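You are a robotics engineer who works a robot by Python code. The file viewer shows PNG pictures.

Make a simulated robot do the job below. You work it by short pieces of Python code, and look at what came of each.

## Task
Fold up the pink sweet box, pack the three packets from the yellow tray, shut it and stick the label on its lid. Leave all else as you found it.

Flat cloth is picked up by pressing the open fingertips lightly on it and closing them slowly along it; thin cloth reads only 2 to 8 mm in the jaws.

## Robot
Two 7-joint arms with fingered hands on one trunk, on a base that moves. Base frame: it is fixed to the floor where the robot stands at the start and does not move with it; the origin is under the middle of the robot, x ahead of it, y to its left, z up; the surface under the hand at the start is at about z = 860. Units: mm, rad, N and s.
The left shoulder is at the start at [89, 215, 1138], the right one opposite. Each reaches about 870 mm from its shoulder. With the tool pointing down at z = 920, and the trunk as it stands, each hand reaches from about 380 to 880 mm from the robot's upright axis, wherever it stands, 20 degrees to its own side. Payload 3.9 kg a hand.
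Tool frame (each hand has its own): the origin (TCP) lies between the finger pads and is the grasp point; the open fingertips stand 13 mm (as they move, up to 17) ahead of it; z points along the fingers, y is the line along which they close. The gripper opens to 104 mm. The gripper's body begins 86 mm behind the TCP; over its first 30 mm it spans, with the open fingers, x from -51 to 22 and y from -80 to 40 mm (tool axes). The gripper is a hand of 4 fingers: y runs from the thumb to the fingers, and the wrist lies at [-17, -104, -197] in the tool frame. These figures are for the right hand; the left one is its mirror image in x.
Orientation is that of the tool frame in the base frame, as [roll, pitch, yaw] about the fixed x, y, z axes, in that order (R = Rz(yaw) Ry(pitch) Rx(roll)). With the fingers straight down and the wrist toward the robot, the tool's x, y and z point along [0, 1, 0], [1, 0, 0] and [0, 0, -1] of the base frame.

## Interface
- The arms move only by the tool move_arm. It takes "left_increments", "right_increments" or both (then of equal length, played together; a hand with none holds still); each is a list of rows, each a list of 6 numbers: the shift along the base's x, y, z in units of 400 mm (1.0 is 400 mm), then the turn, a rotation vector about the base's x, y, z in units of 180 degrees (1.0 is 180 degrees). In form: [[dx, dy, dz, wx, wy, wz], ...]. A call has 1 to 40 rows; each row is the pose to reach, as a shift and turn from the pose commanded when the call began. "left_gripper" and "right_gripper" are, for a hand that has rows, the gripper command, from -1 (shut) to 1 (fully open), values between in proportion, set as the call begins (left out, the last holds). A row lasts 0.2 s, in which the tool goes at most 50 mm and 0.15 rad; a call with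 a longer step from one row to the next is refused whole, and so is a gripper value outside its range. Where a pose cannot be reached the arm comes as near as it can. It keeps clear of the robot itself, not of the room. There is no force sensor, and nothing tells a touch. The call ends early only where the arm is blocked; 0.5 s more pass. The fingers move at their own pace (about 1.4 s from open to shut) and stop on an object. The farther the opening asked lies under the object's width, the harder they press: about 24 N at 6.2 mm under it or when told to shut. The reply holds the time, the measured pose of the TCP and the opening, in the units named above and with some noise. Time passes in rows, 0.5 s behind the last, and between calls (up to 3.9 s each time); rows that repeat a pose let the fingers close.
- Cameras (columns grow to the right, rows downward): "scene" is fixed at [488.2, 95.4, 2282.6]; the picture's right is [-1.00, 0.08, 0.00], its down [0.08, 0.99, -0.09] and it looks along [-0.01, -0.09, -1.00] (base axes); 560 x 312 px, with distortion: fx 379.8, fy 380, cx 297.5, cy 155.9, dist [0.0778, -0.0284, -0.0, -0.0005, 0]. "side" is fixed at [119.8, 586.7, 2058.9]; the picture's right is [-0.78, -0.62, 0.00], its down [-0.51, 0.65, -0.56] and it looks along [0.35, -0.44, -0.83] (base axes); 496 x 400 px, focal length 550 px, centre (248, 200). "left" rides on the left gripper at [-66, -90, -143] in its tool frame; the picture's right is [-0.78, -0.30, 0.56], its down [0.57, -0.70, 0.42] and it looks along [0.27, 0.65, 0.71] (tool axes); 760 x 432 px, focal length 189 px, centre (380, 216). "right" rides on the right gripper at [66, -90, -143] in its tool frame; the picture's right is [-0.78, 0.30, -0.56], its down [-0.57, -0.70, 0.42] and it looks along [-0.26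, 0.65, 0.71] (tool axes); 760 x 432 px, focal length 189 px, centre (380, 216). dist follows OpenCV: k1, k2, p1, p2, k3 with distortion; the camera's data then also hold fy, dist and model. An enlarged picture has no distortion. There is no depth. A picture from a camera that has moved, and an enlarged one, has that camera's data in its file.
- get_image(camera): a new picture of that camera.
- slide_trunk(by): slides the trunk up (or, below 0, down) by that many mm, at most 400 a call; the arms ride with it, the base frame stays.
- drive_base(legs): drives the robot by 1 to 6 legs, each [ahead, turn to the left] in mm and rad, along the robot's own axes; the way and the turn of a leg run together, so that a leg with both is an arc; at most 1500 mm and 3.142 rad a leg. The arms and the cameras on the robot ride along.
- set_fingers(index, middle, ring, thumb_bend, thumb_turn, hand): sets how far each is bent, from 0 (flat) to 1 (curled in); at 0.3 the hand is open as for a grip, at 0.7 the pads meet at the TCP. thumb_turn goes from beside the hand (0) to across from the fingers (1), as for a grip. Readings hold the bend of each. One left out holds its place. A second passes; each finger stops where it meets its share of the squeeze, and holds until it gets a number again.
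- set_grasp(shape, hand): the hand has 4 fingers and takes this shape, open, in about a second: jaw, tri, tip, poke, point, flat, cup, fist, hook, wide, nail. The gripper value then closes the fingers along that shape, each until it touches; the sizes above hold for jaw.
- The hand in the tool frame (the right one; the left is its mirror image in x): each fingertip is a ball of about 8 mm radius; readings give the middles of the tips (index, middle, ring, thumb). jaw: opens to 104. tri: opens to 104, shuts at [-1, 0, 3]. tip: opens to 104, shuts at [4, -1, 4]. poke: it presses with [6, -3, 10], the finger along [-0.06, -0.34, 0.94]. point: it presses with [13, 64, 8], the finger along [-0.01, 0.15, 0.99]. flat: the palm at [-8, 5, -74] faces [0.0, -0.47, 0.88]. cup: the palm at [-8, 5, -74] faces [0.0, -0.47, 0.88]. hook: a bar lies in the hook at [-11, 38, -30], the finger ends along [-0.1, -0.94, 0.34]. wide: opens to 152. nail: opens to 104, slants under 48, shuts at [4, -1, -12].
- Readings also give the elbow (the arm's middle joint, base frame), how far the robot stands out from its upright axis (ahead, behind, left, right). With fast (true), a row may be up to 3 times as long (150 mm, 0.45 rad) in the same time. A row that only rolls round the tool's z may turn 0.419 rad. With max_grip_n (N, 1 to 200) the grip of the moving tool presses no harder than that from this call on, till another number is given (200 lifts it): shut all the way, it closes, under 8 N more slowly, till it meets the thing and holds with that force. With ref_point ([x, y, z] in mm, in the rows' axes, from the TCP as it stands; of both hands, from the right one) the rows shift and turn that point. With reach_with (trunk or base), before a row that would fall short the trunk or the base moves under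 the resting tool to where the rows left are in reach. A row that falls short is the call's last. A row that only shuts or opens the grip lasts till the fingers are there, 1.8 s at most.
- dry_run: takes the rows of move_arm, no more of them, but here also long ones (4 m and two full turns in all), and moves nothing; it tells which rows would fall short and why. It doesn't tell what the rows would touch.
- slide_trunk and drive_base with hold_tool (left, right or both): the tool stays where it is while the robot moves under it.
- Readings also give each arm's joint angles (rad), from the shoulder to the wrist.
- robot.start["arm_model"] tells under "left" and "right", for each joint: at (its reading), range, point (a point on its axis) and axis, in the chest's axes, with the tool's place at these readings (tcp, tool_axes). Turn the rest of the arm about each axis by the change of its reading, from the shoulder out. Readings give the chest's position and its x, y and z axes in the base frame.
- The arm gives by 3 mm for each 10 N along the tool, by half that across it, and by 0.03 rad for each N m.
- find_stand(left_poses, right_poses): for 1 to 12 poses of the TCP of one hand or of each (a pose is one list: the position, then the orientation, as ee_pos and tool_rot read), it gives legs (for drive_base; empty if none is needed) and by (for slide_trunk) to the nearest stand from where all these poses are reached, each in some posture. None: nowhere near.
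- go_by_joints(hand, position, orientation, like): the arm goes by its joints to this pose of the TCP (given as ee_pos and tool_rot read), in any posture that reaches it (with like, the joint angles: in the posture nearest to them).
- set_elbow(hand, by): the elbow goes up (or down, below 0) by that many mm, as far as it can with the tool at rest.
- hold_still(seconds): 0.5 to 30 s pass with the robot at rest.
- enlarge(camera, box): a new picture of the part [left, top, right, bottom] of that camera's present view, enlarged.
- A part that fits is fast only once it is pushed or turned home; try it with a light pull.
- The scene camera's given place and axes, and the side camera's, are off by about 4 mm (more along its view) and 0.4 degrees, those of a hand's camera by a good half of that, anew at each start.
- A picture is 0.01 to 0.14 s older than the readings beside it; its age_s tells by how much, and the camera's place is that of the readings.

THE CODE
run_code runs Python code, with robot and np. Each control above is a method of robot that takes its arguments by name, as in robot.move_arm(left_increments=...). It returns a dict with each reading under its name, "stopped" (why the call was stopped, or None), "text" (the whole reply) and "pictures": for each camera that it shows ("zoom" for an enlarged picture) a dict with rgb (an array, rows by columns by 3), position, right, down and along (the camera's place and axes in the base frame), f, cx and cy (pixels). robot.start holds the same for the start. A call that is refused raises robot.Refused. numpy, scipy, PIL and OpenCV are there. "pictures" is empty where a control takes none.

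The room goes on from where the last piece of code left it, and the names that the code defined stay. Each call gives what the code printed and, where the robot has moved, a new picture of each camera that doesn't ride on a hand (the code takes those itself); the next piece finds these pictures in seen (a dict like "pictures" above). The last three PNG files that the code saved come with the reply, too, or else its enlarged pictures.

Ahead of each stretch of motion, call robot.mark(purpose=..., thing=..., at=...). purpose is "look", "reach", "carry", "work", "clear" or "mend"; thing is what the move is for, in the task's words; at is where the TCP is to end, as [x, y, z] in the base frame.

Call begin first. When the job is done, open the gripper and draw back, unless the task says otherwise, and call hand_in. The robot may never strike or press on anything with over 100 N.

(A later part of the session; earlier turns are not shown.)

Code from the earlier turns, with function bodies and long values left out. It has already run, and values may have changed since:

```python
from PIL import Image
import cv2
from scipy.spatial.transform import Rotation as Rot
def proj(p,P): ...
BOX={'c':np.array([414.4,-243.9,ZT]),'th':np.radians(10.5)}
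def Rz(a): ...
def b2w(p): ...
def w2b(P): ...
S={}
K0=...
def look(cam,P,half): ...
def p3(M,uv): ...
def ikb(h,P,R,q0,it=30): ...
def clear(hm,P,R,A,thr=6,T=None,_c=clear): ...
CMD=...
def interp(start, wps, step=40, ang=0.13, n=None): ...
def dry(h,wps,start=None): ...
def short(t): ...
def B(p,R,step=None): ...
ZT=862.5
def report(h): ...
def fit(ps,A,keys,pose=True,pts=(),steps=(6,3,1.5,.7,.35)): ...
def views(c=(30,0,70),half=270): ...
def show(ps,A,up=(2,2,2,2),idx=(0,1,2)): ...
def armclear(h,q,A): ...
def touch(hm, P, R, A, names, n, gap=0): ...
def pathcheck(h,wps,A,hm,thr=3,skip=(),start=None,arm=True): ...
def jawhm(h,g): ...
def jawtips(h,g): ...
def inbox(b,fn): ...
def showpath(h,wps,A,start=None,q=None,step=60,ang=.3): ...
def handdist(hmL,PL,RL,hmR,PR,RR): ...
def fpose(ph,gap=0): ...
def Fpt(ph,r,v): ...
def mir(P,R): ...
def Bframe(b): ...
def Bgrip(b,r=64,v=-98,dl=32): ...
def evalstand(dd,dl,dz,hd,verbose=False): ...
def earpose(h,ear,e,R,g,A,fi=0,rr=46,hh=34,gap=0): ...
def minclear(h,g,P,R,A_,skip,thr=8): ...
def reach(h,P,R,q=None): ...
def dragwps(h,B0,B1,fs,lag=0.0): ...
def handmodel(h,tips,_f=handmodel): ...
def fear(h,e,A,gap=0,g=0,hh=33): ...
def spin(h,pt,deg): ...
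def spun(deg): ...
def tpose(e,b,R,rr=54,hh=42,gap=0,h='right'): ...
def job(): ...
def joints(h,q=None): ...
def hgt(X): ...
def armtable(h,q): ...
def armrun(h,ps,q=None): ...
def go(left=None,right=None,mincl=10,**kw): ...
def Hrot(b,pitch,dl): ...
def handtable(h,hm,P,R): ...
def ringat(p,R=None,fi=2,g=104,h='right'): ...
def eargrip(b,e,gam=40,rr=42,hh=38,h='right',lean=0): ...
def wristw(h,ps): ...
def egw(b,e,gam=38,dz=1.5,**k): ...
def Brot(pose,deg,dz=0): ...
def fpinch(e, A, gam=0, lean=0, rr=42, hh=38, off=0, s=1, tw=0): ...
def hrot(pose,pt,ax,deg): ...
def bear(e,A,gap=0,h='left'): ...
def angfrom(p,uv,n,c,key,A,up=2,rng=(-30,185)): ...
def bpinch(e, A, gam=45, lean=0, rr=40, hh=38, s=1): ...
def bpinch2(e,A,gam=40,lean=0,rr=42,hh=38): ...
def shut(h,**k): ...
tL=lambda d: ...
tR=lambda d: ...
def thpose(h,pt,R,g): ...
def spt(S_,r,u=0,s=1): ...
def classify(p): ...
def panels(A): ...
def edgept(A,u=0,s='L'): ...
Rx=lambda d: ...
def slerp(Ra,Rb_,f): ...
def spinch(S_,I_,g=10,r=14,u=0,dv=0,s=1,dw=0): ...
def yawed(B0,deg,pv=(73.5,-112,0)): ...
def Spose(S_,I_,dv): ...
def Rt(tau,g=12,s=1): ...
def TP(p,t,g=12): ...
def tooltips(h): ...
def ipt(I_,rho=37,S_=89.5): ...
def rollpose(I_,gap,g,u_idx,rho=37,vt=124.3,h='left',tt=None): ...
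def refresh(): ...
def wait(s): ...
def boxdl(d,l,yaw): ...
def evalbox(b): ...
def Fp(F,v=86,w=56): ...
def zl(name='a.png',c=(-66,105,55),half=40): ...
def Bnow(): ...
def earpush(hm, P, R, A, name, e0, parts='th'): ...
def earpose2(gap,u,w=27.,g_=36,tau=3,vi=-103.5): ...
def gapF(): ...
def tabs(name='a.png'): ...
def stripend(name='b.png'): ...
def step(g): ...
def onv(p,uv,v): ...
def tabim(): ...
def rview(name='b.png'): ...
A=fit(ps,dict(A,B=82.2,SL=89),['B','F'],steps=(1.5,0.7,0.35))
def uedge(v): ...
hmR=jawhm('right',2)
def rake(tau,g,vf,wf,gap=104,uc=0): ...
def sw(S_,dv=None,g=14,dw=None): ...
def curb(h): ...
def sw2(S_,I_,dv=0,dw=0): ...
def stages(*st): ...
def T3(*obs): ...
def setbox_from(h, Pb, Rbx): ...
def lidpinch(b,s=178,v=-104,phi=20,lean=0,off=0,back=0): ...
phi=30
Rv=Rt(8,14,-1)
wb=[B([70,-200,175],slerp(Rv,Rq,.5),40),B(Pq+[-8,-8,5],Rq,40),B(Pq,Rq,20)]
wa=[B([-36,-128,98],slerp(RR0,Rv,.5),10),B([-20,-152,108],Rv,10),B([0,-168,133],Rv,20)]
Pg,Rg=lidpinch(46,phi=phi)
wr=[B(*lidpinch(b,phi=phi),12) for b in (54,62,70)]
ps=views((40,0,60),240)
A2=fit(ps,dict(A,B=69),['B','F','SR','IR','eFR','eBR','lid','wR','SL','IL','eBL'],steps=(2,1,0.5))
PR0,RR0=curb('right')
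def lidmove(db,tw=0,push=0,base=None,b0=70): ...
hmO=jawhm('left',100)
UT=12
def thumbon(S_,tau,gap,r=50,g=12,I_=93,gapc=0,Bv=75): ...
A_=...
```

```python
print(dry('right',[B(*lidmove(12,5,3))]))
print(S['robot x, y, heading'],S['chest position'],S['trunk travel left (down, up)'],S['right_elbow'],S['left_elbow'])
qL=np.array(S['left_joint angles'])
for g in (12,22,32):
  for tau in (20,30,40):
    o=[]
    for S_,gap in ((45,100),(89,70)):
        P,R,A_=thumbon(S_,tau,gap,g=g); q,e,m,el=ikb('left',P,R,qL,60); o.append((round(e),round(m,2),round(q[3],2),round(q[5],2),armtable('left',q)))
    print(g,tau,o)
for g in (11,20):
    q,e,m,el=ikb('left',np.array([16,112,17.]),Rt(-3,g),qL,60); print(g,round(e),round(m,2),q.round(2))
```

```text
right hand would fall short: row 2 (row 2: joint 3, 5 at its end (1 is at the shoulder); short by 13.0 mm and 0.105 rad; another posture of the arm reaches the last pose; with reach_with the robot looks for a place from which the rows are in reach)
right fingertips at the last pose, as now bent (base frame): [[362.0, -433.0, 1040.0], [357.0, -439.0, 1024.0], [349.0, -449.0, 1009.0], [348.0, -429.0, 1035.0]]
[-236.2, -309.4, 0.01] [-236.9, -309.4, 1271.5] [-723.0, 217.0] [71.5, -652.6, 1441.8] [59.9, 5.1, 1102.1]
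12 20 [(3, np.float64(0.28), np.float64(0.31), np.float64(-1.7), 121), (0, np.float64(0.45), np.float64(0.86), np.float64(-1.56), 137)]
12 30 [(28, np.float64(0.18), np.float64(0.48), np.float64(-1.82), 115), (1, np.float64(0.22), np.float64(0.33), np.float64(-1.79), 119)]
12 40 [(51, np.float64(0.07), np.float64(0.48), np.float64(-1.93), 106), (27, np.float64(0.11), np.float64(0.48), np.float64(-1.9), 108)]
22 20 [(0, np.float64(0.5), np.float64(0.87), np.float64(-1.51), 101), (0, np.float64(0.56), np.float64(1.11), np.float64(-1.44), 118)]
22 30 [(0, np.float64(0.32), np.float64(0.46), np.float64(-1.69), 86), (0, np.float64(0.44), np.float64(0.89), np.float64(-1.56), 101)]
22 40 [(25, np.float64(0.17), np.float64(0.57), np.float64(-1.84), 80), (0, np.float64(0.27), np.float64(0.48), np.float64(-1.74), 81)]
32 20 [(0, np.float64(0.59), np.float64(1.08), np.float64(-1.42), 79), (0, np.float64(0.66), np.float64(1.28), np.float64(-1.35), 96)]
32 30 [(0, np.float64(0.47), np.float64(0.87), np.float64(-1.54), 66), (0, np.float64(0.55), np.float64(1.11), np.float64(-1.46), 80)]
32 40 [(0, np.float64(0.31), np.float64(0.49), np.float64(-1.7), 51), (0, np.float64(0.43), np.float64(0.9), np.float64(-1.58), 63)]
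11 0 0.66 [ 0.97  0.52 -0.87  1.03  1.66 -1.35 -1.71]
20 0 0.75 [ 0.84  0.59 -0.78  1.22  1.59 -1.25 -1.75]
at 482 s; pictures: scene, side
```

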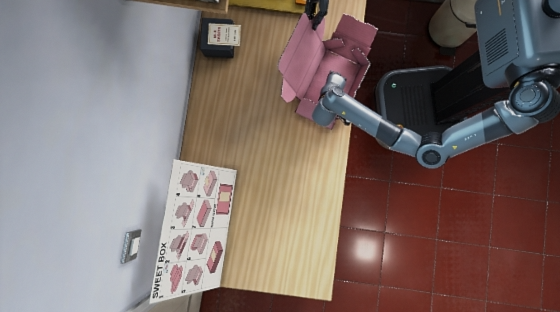

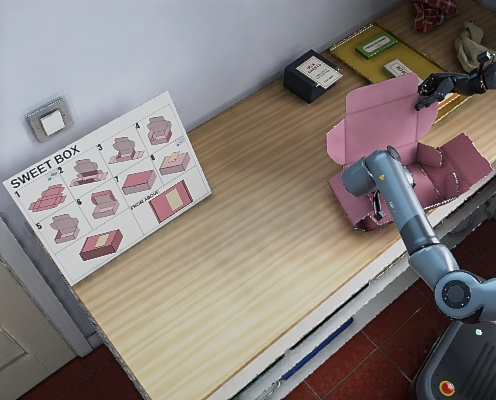

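```python
G=25; UT=10
A.update(B=73)
P0,R0=curb('left')
Pa,Ra,_=thumbon(45,26,100,g=G,gapc=6,r=49)
Rm1=slerp(R0,Ra,.35); Rm2=slerp(R0,Ra,.8)
wl=[B(P0+[0,0,22],R0,12),B([-10,0,100],slerp(R0,Ra,.15),30),B([-2,30,142],Rm1,30),B([6,95,142],Rm2,30),B(Pa+[0,10,40],Ra,25),B(Pa+[0,4,12],Ra,15),B(Pa,Ra,12)]
pathcheck('left',wl[:2],A,jawhm('left',30),thr=10); pathcheck('left',wl[1:],A,hmO,thr=10,start=wl[1][:2])
q=showpath('left',wl,A)
print(min(handdist(hmO,w2b(P),Rz(-BOX['th'])@R,hmR,*curb('right'))[0] for P,R in interp(CMD['left'],wl,40,.3)))
```

```text
left clear: {'index3-base': (10.0, 0.0), 'th3-base': (2.3, 0.0), 'ring-IL': (8.8, 0.0), 'th3-table': (4.1, 0.0)} | every row is in reach
left clear: {'th3-SL': (8.0, 1.0), 'th3-stL': (8.0, 1.0), 'th2-SL': (6.0, 1.0), 'th2-stL': (6.0, 1.0), 'index1-IL': (3.8, 1.0), 'index2-IL': (9.4, 1.0), 'th2-IL': (7.1, 1.0), 'th1-stL': (9.4, 1.0), 'th1-IL': (9.4, 1.0), 'th3-IL': (10.0, 1.0)} | left hand would fall short: row 9, 10, 11, 12, 13 (row 9: the arm is stretched; short by 14.0 mm and 0.017 rad; the last pose is in reach with the trunk moved by -50.0 mm
[-15.   8.  20.] 0 0.64 [ 0.78  0.5  -0.74  1.29  1.71 -1.36 -1.53] 60.0
[-15.   8.  31.] 0 0.65 [ 0.79  0.53 -0.75  1.32  1.73 -1.36 -1.5 ] 70.0
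[-13.   5.  54.] 0 0.65 [ 0.8   0.56 -0.74  1.38  1.76 -1.36 -1.47] 90.0
[-12.   3.  77.] 0 0.65 [ 0.81  0.59 -0.73  1.43  1.79 -1.35 -1.43] 110.0
[-10.   0. 100.] 0 0.65 [ 0.82  0.61 -0.71  1.48  1.82 -1.35 -1.4 ] 130.0
[ -6.  15. 121.] 0 0.63 [ 0.84  0.64 -0.67  1.46  1.86 -1.37 -1.42] 140.0
[ -2.  30. 142.] 0 0.61 [ 0.85  0.65 -0.63  1.44  1.89 -1.4  -1.44] 152.0
[  1.  52. 142.] 0 0.59 [ 0.84  0.65 -0.58  1.38  1.92 -1.42 -1.52] 157.0
[  3.  73. 142.] 0 0.56 [ 0.83  0.64 -0.53  1.31  1.95 -1.45 -1.61] 166.0
[  6.  95. 142.] 0 0.52 [ 0.83  0.63 -0.48  1.22  1.96 -1.49 -1.69] 177.0
[  7. 109. 126.] 0 0.49 [ 0.83  0.6  -0.46  1.13  1.96 -1.51 -1.77] 179.0
[  8. 122. 111.] 0 0.46 [ 0.85  0.57 -0.44  1.01  1.95 -1.54 -1.86] 184.0
[ 10. 136.  95.] 0 0.43 [ 0.88  0.54 -0.42  0.87  1.94 -1.58 -1.95] 180.0
[ 10. 133.  81.] 0 0.43 [ 0.88  0.51 -0.42  0.83  1.93 -1.58 -1.99] 168.0
[ 10. 130.  67.] 0 0.43 [ 0.88  0.49 -0.42  0.79  1.91 -1.57 -2.02] 156.0
[ 10. 128.  61.] 0 0.44 [ 0.88  0.48 -0.42  0.78  1.9  -1.57 -2.03] 150.0
[ 10. 126.  55.] 0 0.44 [ 0.88  0.47 -0.41  0.76  1.89 -1.57 -2.05] 145.0
101
at 482 s; pictures: scene, side
```

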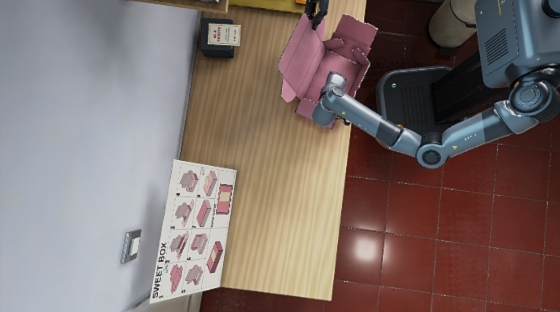

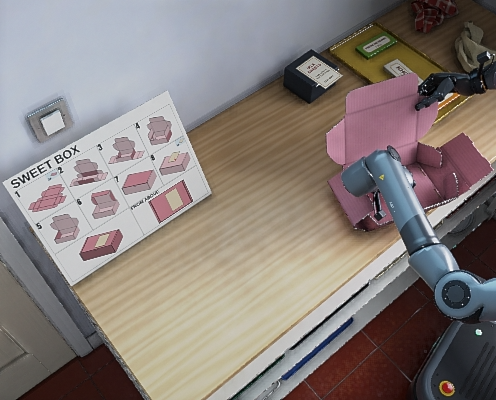

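```python
hmO=jawhm('left',104)
for g,taus in ((25,(26,30,33,35,36)),(28,(30,35,38,40,40)),(30,(33,38,40,42,42))):
    o=[]
    for S_,tau in zip((45,55,65,75,83),taus):
        P,R,A_=thumbon(S_,tau,104,g=g,r=50); A_['eBL']=A_['eFL']=90; c=clear(hmO,P,R,A_,30); q,e,m,el=ikb('left',P,R,qL,60)
        o.append((S_,min([v for k,v in c.items() if 'IL' in k and not k.startswith('th')]+[30]),round(e),float(round(q[3],2)),armtable('left',q)))
    print(g,o)
```

```text
25 [(45, 8.0, 0, 0.82, 87), (55, 11.3, 0, 0.81, 88), (65, 17.9, 0, 0.83, 89), (75, 26.9, 0, 0.88, 90), (83, 30, 0, 0.92, 91)]
28 [(45, 8.2, 0, 0.79, 75), (55, 13.8, 0, 0.75, 74), (65, 20.7, 0, 0.78, 75), (75, 30, 0, 0.84, 77), (83, 30, 0, 0.9, 79)]
30 [(45, 8.5, 0, 0.76, 67), (55, 15.0, 0, 0.72, 66), (65, 21.9, 0, 0.79, 68), (75, 30, 0, 0.84, 70), (83, 30, 0, 0.9, 72)]
at 482 s; pictures: none, as the robot has not moved
```

```python
G=26
Pa,Ra,_=thumbon(45,28,104,g=G,gapc=4,r=49)
Rm1=slerp(R0,Ra,.35); Rm2=slerp(R0,Ra,.8)
wl=[B(P0+[0,0,22],R0,10),B([-10,0,100],slerp(R0,Ra,.15),30),B([-2,30,145],Rm1,30),B([6,95,145],Rm2,30),B(Pa+[0,10,40],Ra,25),B(Pa+[0,4,12],Ra,15),B(Pa,Ra,12)]
print(short(dry('left',wl)))
robot.mark(purpose='mend',thing='left side wall of the pink sweet box, which sprang open',at=[float(x) for x in b2w(Pa)])
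L_,R_=stages((None,[B(*lidmove(4,4,3),8)]),(wl[:2],None))
go(left=L_,right=R_,ang=0.14)
ps=views((40,0,60),240)
A2=fit(ps,dict(A,B=72),['B','F','SR','IR','lid','wR','SL','IL','pitch'],steps=(2,1,0.5))
show(ps,A2,idx=(0,1,3))
```

```text
every row is in reach
left arm over table 103 margin 0.64
right arm over table 220 margin 0.0
t 485.2 rows 8
left tcp [-11.9  -0.7 100.6] err [-1.9 -0.7  0.6] [-0.1  0.2  0.1] gap 5.7 tips [[-18.7, -12.8, 98.3], [0.1, -10.7, 101.2], [19.0, -10.3, 107.9], [-11.4, 9.7, 94.3]] q [ 0.78  0.58 -0.64  1.49  1.76 -1.4  -1.38]
right tcp [ 122.  -102.9  168.3] err [-0.5 -0.4 -1. ] [ 0.3  0.6 -0.2] gap 0.0 tips [[129.6, -97.0, 171.5], [123.9, -104.7, 156.5], [119.2, -119.0, 141.7], [116.1, -101.7, 169.9]] q [ 2.11  0.94 -2.57  2.06  2.86  0.61  0.92]
{'B': 70.0, 'lid': 1.0, 'wL': 14.9, 'wR': -1.0, 'tuck': 0, 'SL': 43.5, 'SR': 30.0, 'F': 67.5, 'eFL': 73, 'eFR': 65, 'eBR': 62, 'eBL': 74, 'IL': 98.5, 'roll': 0, 'pitch': 0.0, 'IR': 5.5, 'rollL': 0} shift [-6.7  3.8  0. ] dth -2.2 edge u -87.8
at 485 s; pictures: scene, side, a.png, b.png, c.png
```

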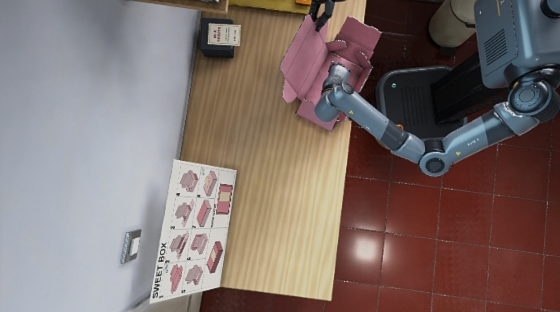

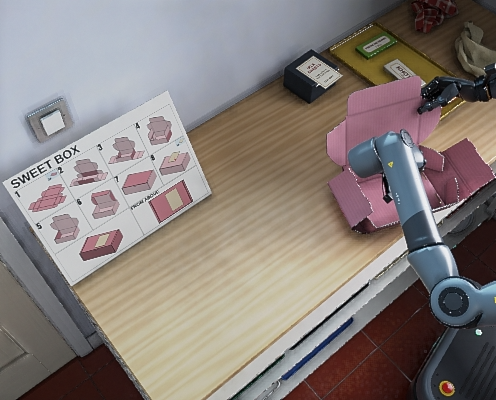

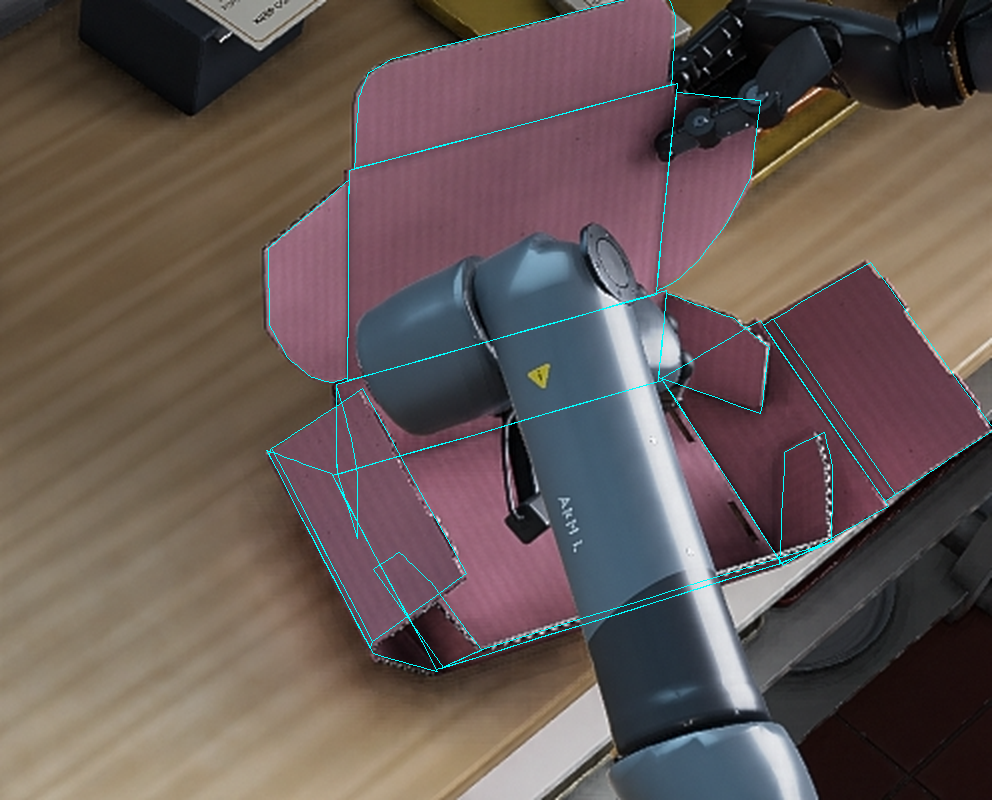

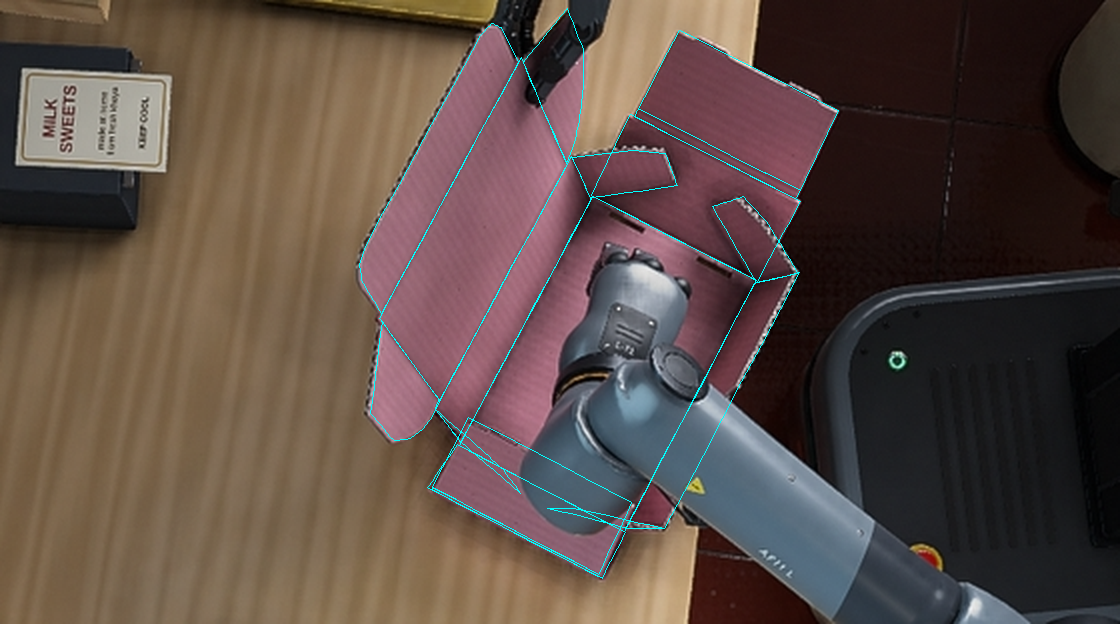

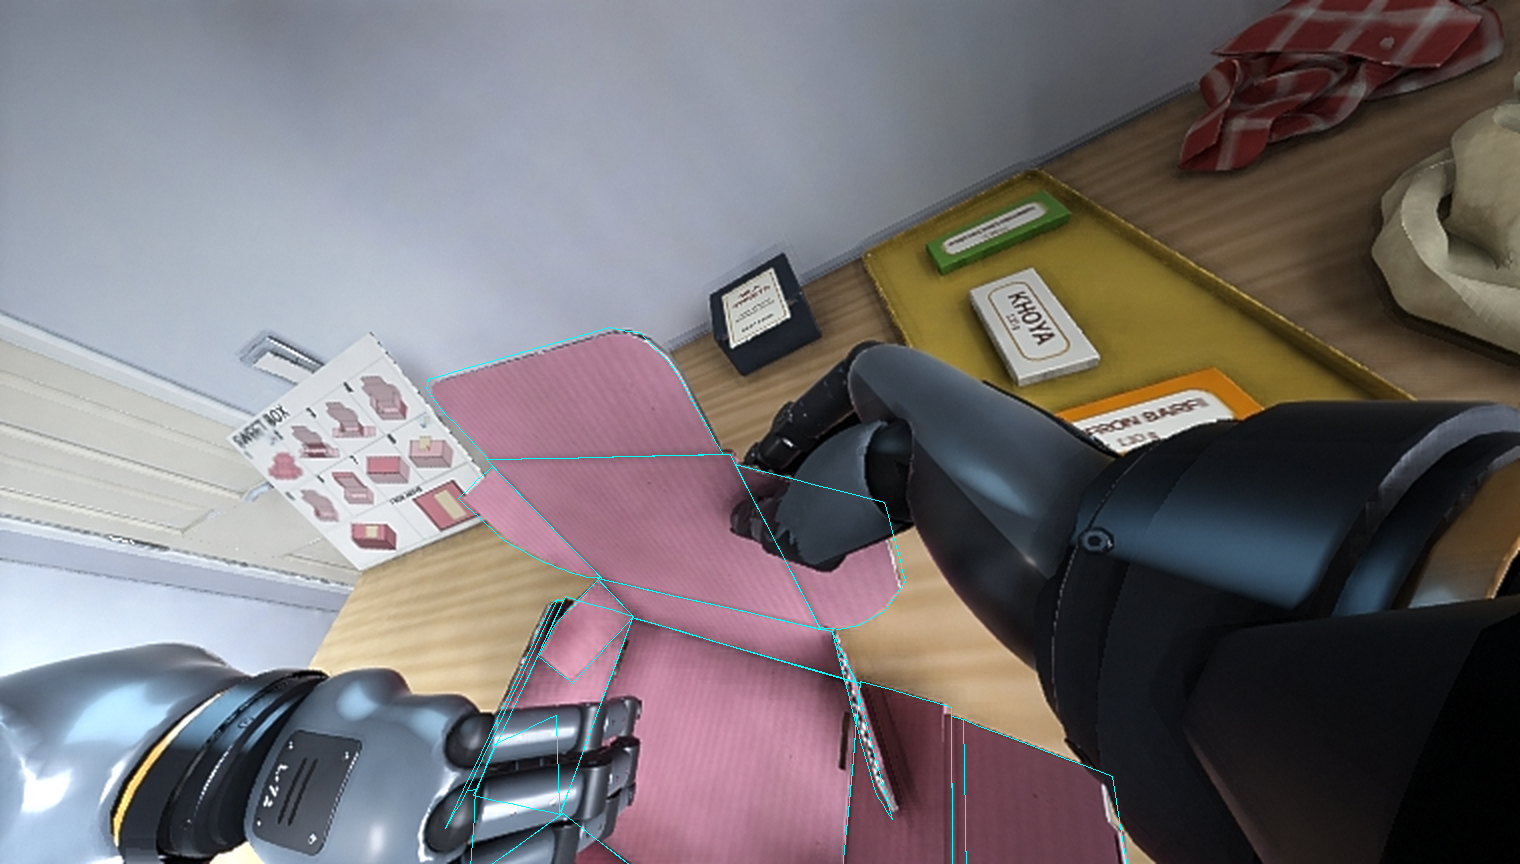

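```python
A.update(A2); A.update(IL=96,SL=44)
Pa,Ra,_=thumbon(44,28,104,g=G,gapc=4,r=49,I_=96,Bv=70)
wl=[B([-2,28,145],Rm1,22),B([6,95,145],Rm2,25),B(Pa+[0,10,40],Ra,25),B(Pa+[0,4,12],Ra,15),B(Pa,Ra,12)]
pathcheck('left',wl,A,hmO,thr=7)
go(left=wl,lg=104)
ps=views((10,80,60),160)
A2=fit(ps,dict(A),['B','F','SL','IL'],steps=(1,0.5))
show(ps,A2,idx=(0,2,3))
```

```text
left clear: {'th2-SL': (4.0, 1.0), 'th2-stL': (4.0, 1.0), 'th2-IL': (5.2, 1.0), 'th3-SL': (6.2, 1.0), 'th3-stL': (6.2, 1.0), 'index1-IL': (5.8, 1.0)} | every row is in reach
left arm over table 81 margin 0.37
t 488.2 rows 13
left tcp [  7.6 124.2  56.8] err [-2.  -0.4 -0.5] [-0.1 -0.1 -0. ] gap 102.8 tips [[-2.0, 70.2, 76.2], [19.1, 71.6, 85.8], [38.4, 78.7, 98.5], [7.6, 176.5, 27.8]] q [ 0.91  0.44 -0.38  0.67  1.89 -1.64 -2.1 ]
{'B': 69.0, 'lid': 1.0, 'wL': 14.9, 'wR': -1.0, 'tuck': 0, 'SL': 44.5, 'SR': 30.0, 'F': 69.0, 'eFL': 73, 'eFR': 65, 'eBR': 62, 'eBL': 74, 'IL': 99.0, 'roll': 0, 'pitch': 0.0, 'IR': 5.5, 'rollL': 0} shift [-1.8  0.9  0. ] dth 0.0 edge u -86.4
at 488 s; pictures: scene, side, a.png, b.png, c.png
```

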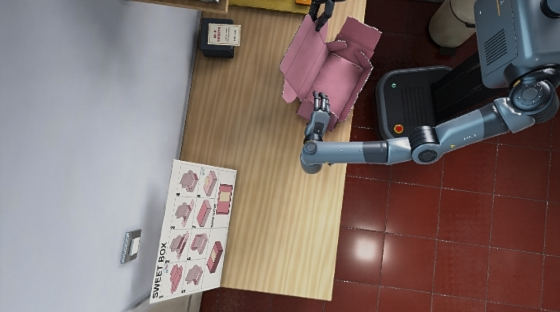

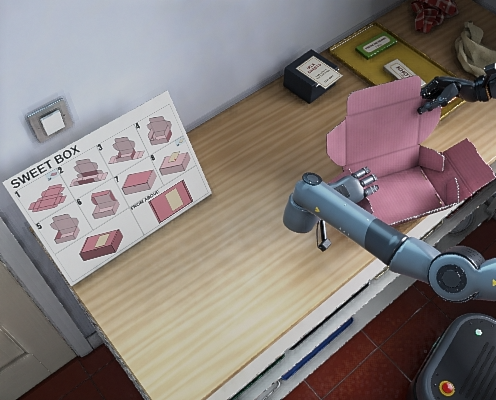

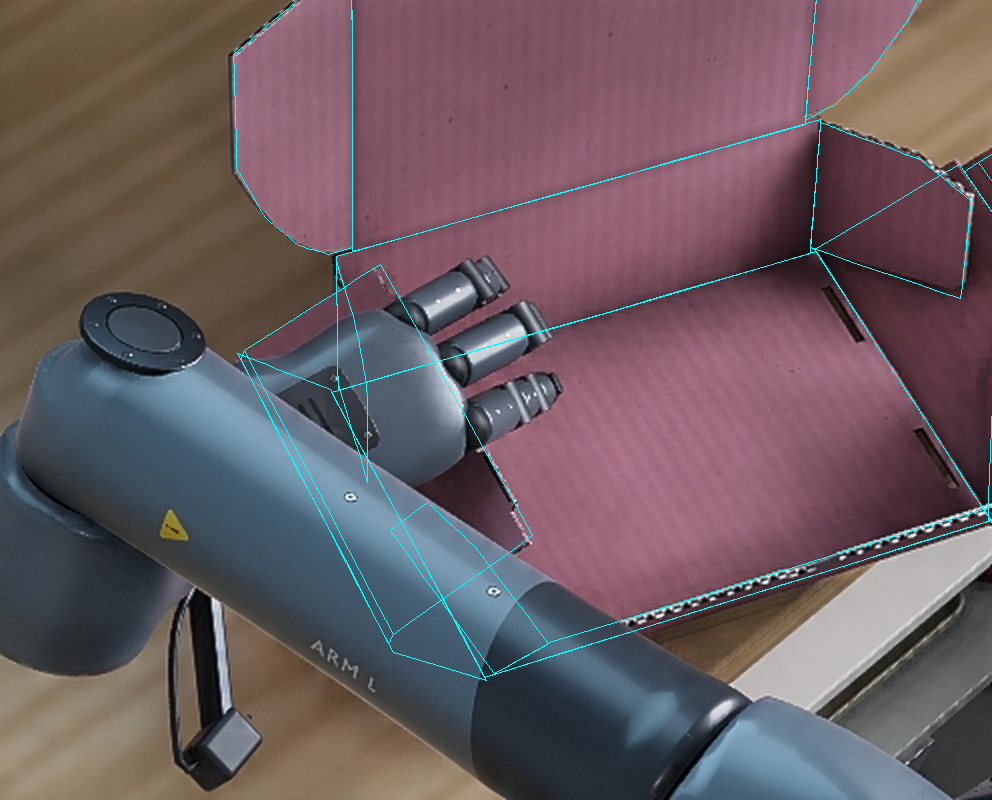

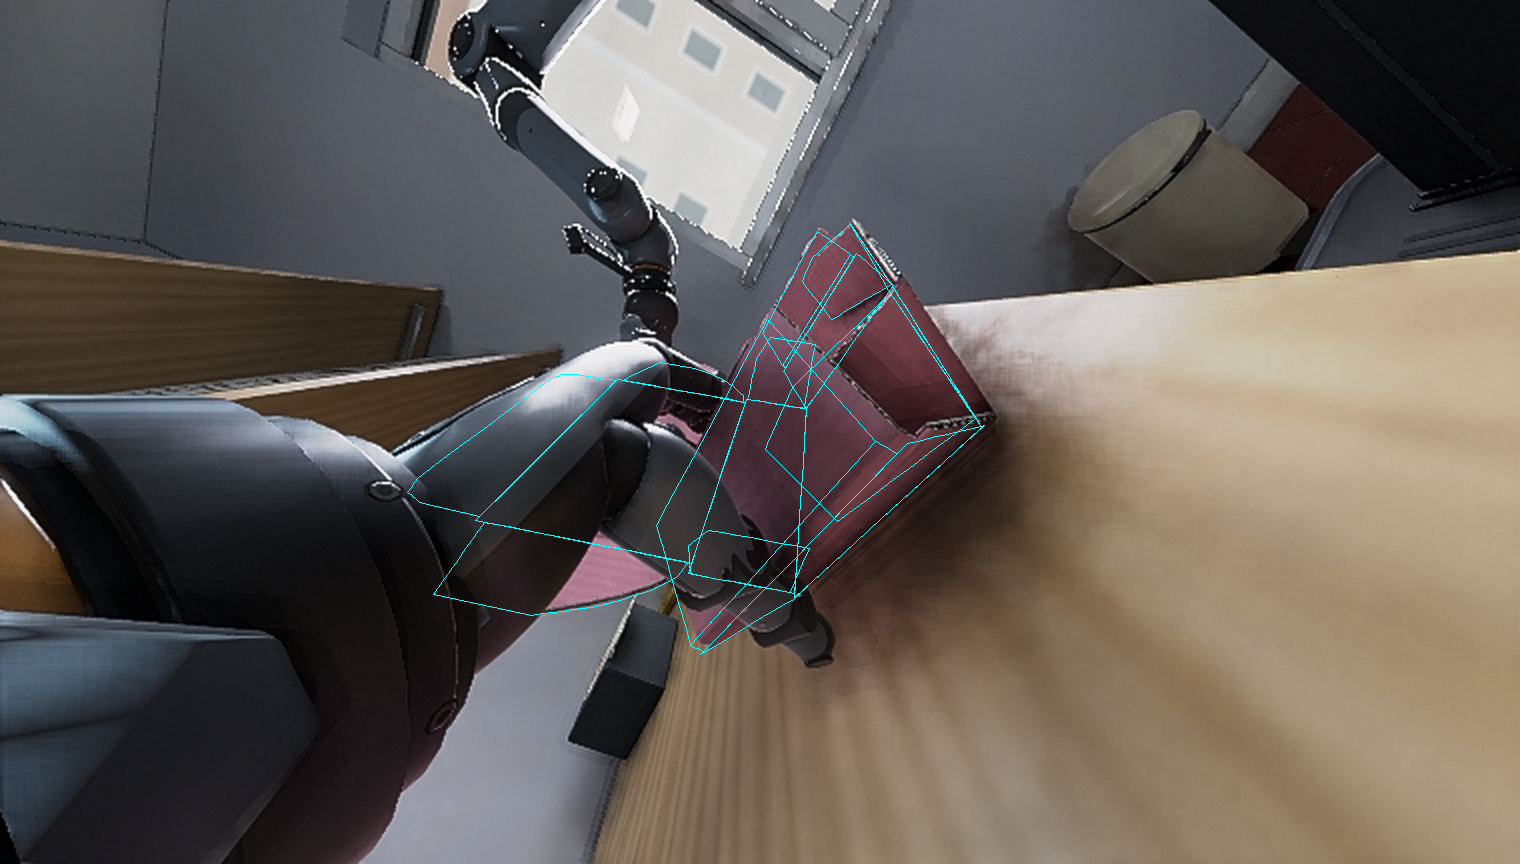

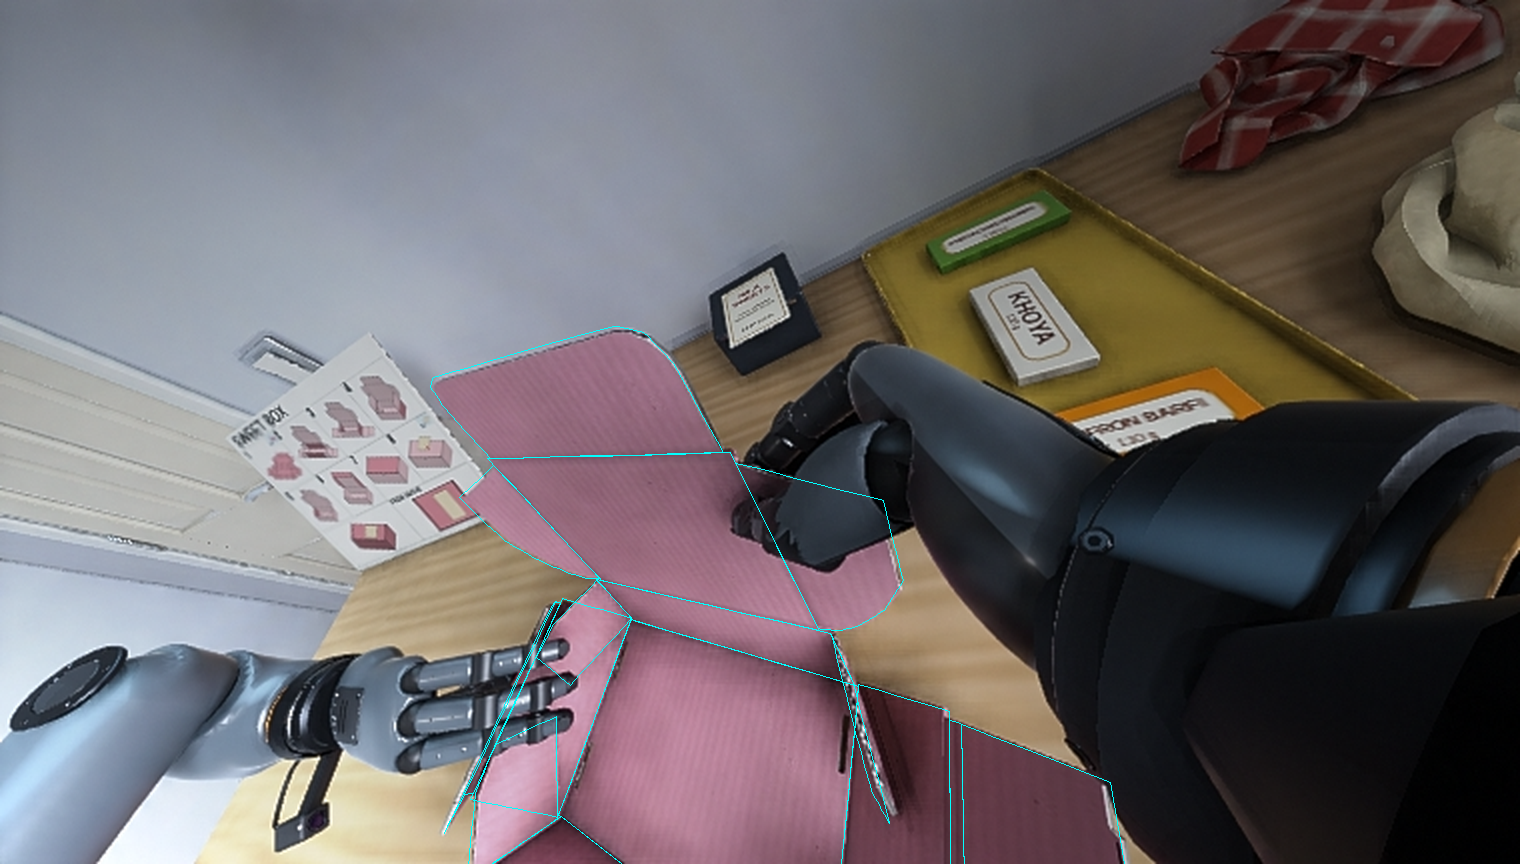

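```python
A.update(A2)
M,_=panels(A)['stL']; Xs=p3(M,(-71,187))[0]
pz=look('left',b2w(Xs),12); Image.fromarray(pz['rgb']).resize((1520,864),Image.LANCZOS).save('a.png')
def secview(p,u=-71,v0=95,v1=185,w0=-5,w1=110,k=8):
    vs=np.arange(v1,v0,-1/k); ws=np.arange(w1,w0,-1/k); V,Wv=np.meshgrid(vs,ws); X=np.stack([np.full(V.shape,u),V,Wv],-1).reshape(-1,3)
    uv=proj(p,b2w(X)).reshape(*V.shape,2).astype(np.float32); return Image.fromarray(cv2.remap(p['rgb'],uv[...,0],uv[...,1],cv2.INTER_CUBIC))
import cv2
secview(pz,-71,145,180,35,70,24).save('b.png')
```

```text
at 488 s; pictures: a.png, b.png
```

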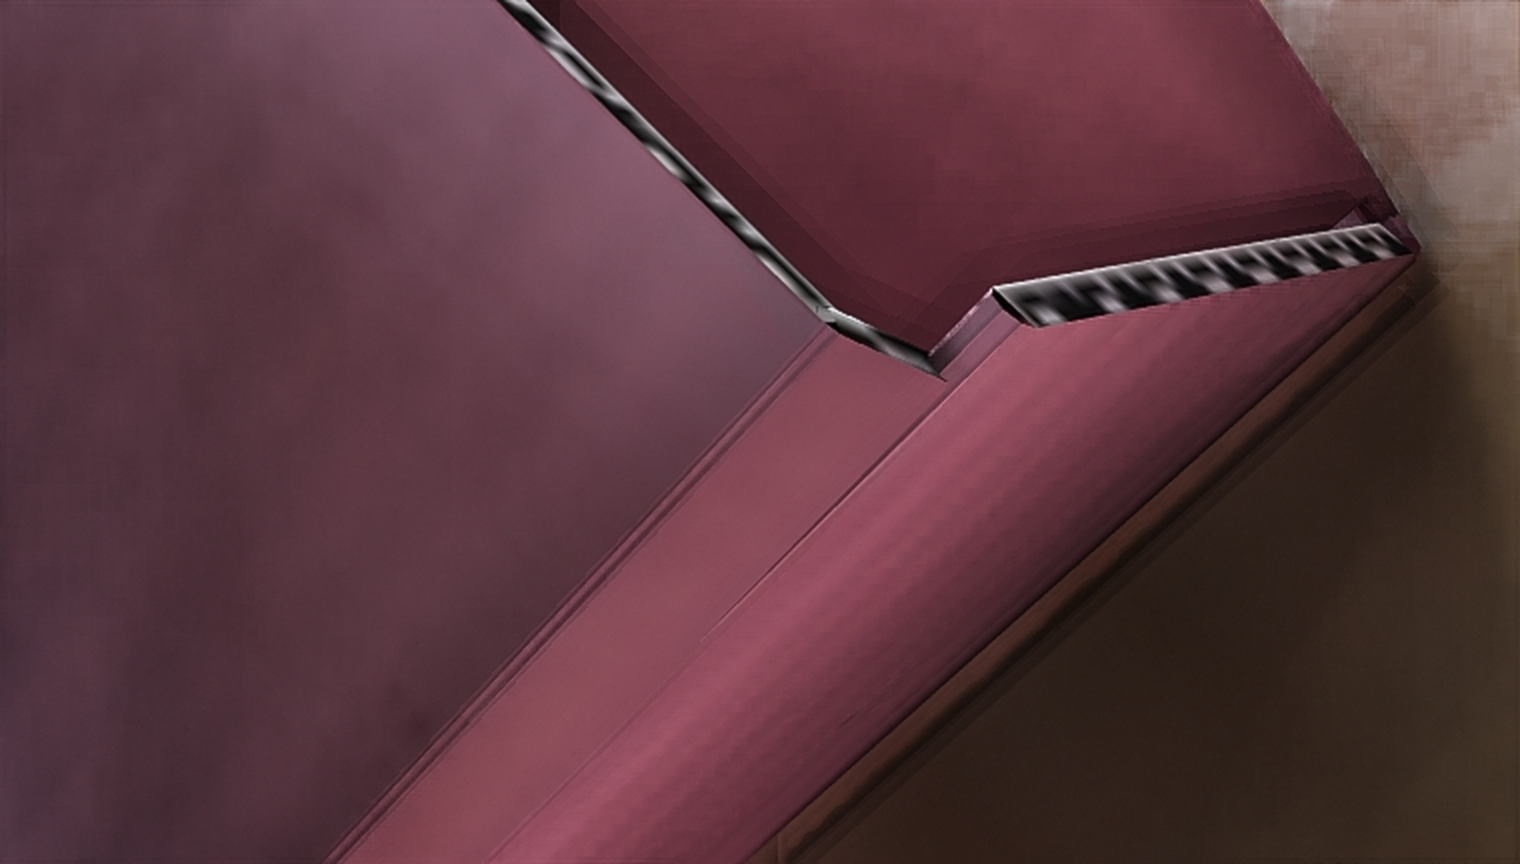

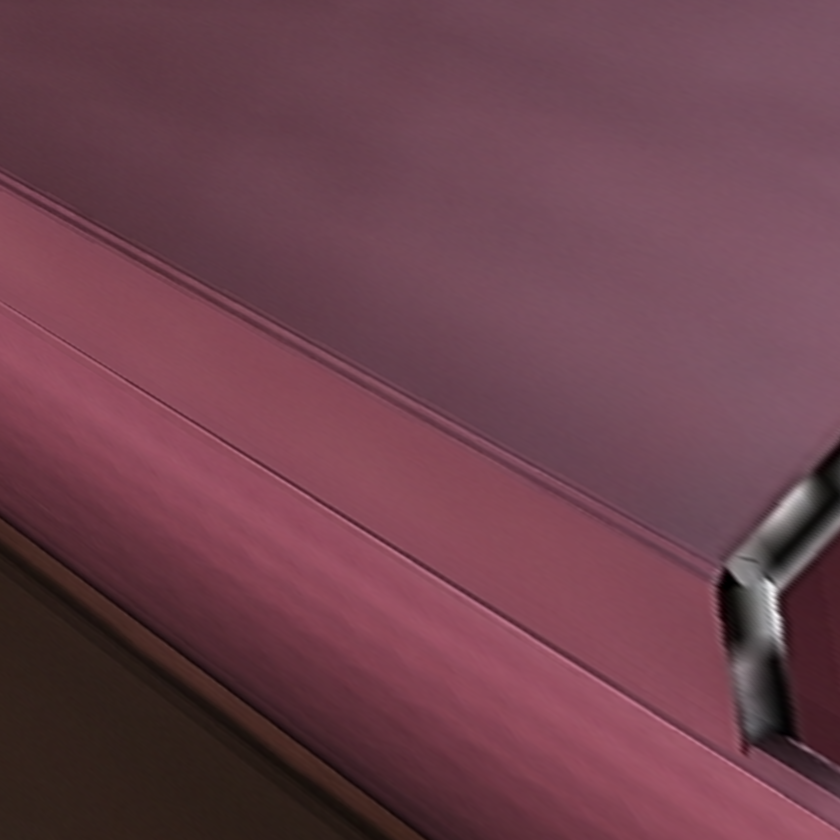

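```python
wl=[]
for S_,tau in ((50,30),(60,33),(70,36),(78,38),(84,39)):
    P,R,A_=thumbon(S_,tau,104,g=G,r=50,I_=96,Bv=70); wl.append(B(P+[1.5,0,0],R,8))
print(short(dry('left',wl)))
robot.mark(purpose='mend',thing='left side wall of the pink sweet box: fold it up again',at=[float(x) for x in wl[-1][0]])
go(left=wl); report('right')
ps=views((10,60,60),170)
A2=fit(ps,dict(A,SL=80,IL=85,eFL=90,eBL=90),['B','F','SL','IL','eFL','eBL'],steps=(3,1.5,0.7))
show(ps,A2,idx=(0,2,3))
```

```text
every row is in reach
left arm over table 82 margin 0.35
t 490.4 rows 9
left tcp [ 9.  83.9 87.8] err [-2.   0.5 -0.3] [0.  0.  0.1] gap 102.8 tips [[-0.4, 34.5, 117.1], [20.8, 37.7, 126.2], [40.1, 47.1, 137.3], [8.8, 131.2, 49.3]] q [ 0.82  0.46 -0.35  0.82  2.05 -1.64 -1.96]
right tcp [ 135.9 -104.1  168. ] err [ 0.8 -1.9 -1.3] [ 0.2  0.6 -0. ] gap 0.0 tips [[143.2, -97.9, 171.2], [137.9, -105.8, 156.2], [133.7, -120.3, 141.4], [128.4, -102.6, 168.2]] q [ 2.1   0.94 -2.57  2.06  2.86  0.61  0.92]
{'B': 69.0, 'lid': 1.0, 'wL': 14.9, 'wR': -1.0, 'tuck': 0, 'SL': 81.5, 'SR': 30.0, 'F': 69.0, 'eFL': 115.5, 'eFR': 65, 'eBR': 62, 'eBL': 103.5, 'IL': 76.8, 'roll': 0, 'pitch': 0.0, 'IR': 5.5, 'rollL': 0} shift [-2.  -4.9  0. ] dth 2.16 edge u -82.8
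at 490 s; pictures: scene, side, a.png, b.png, c.png
```

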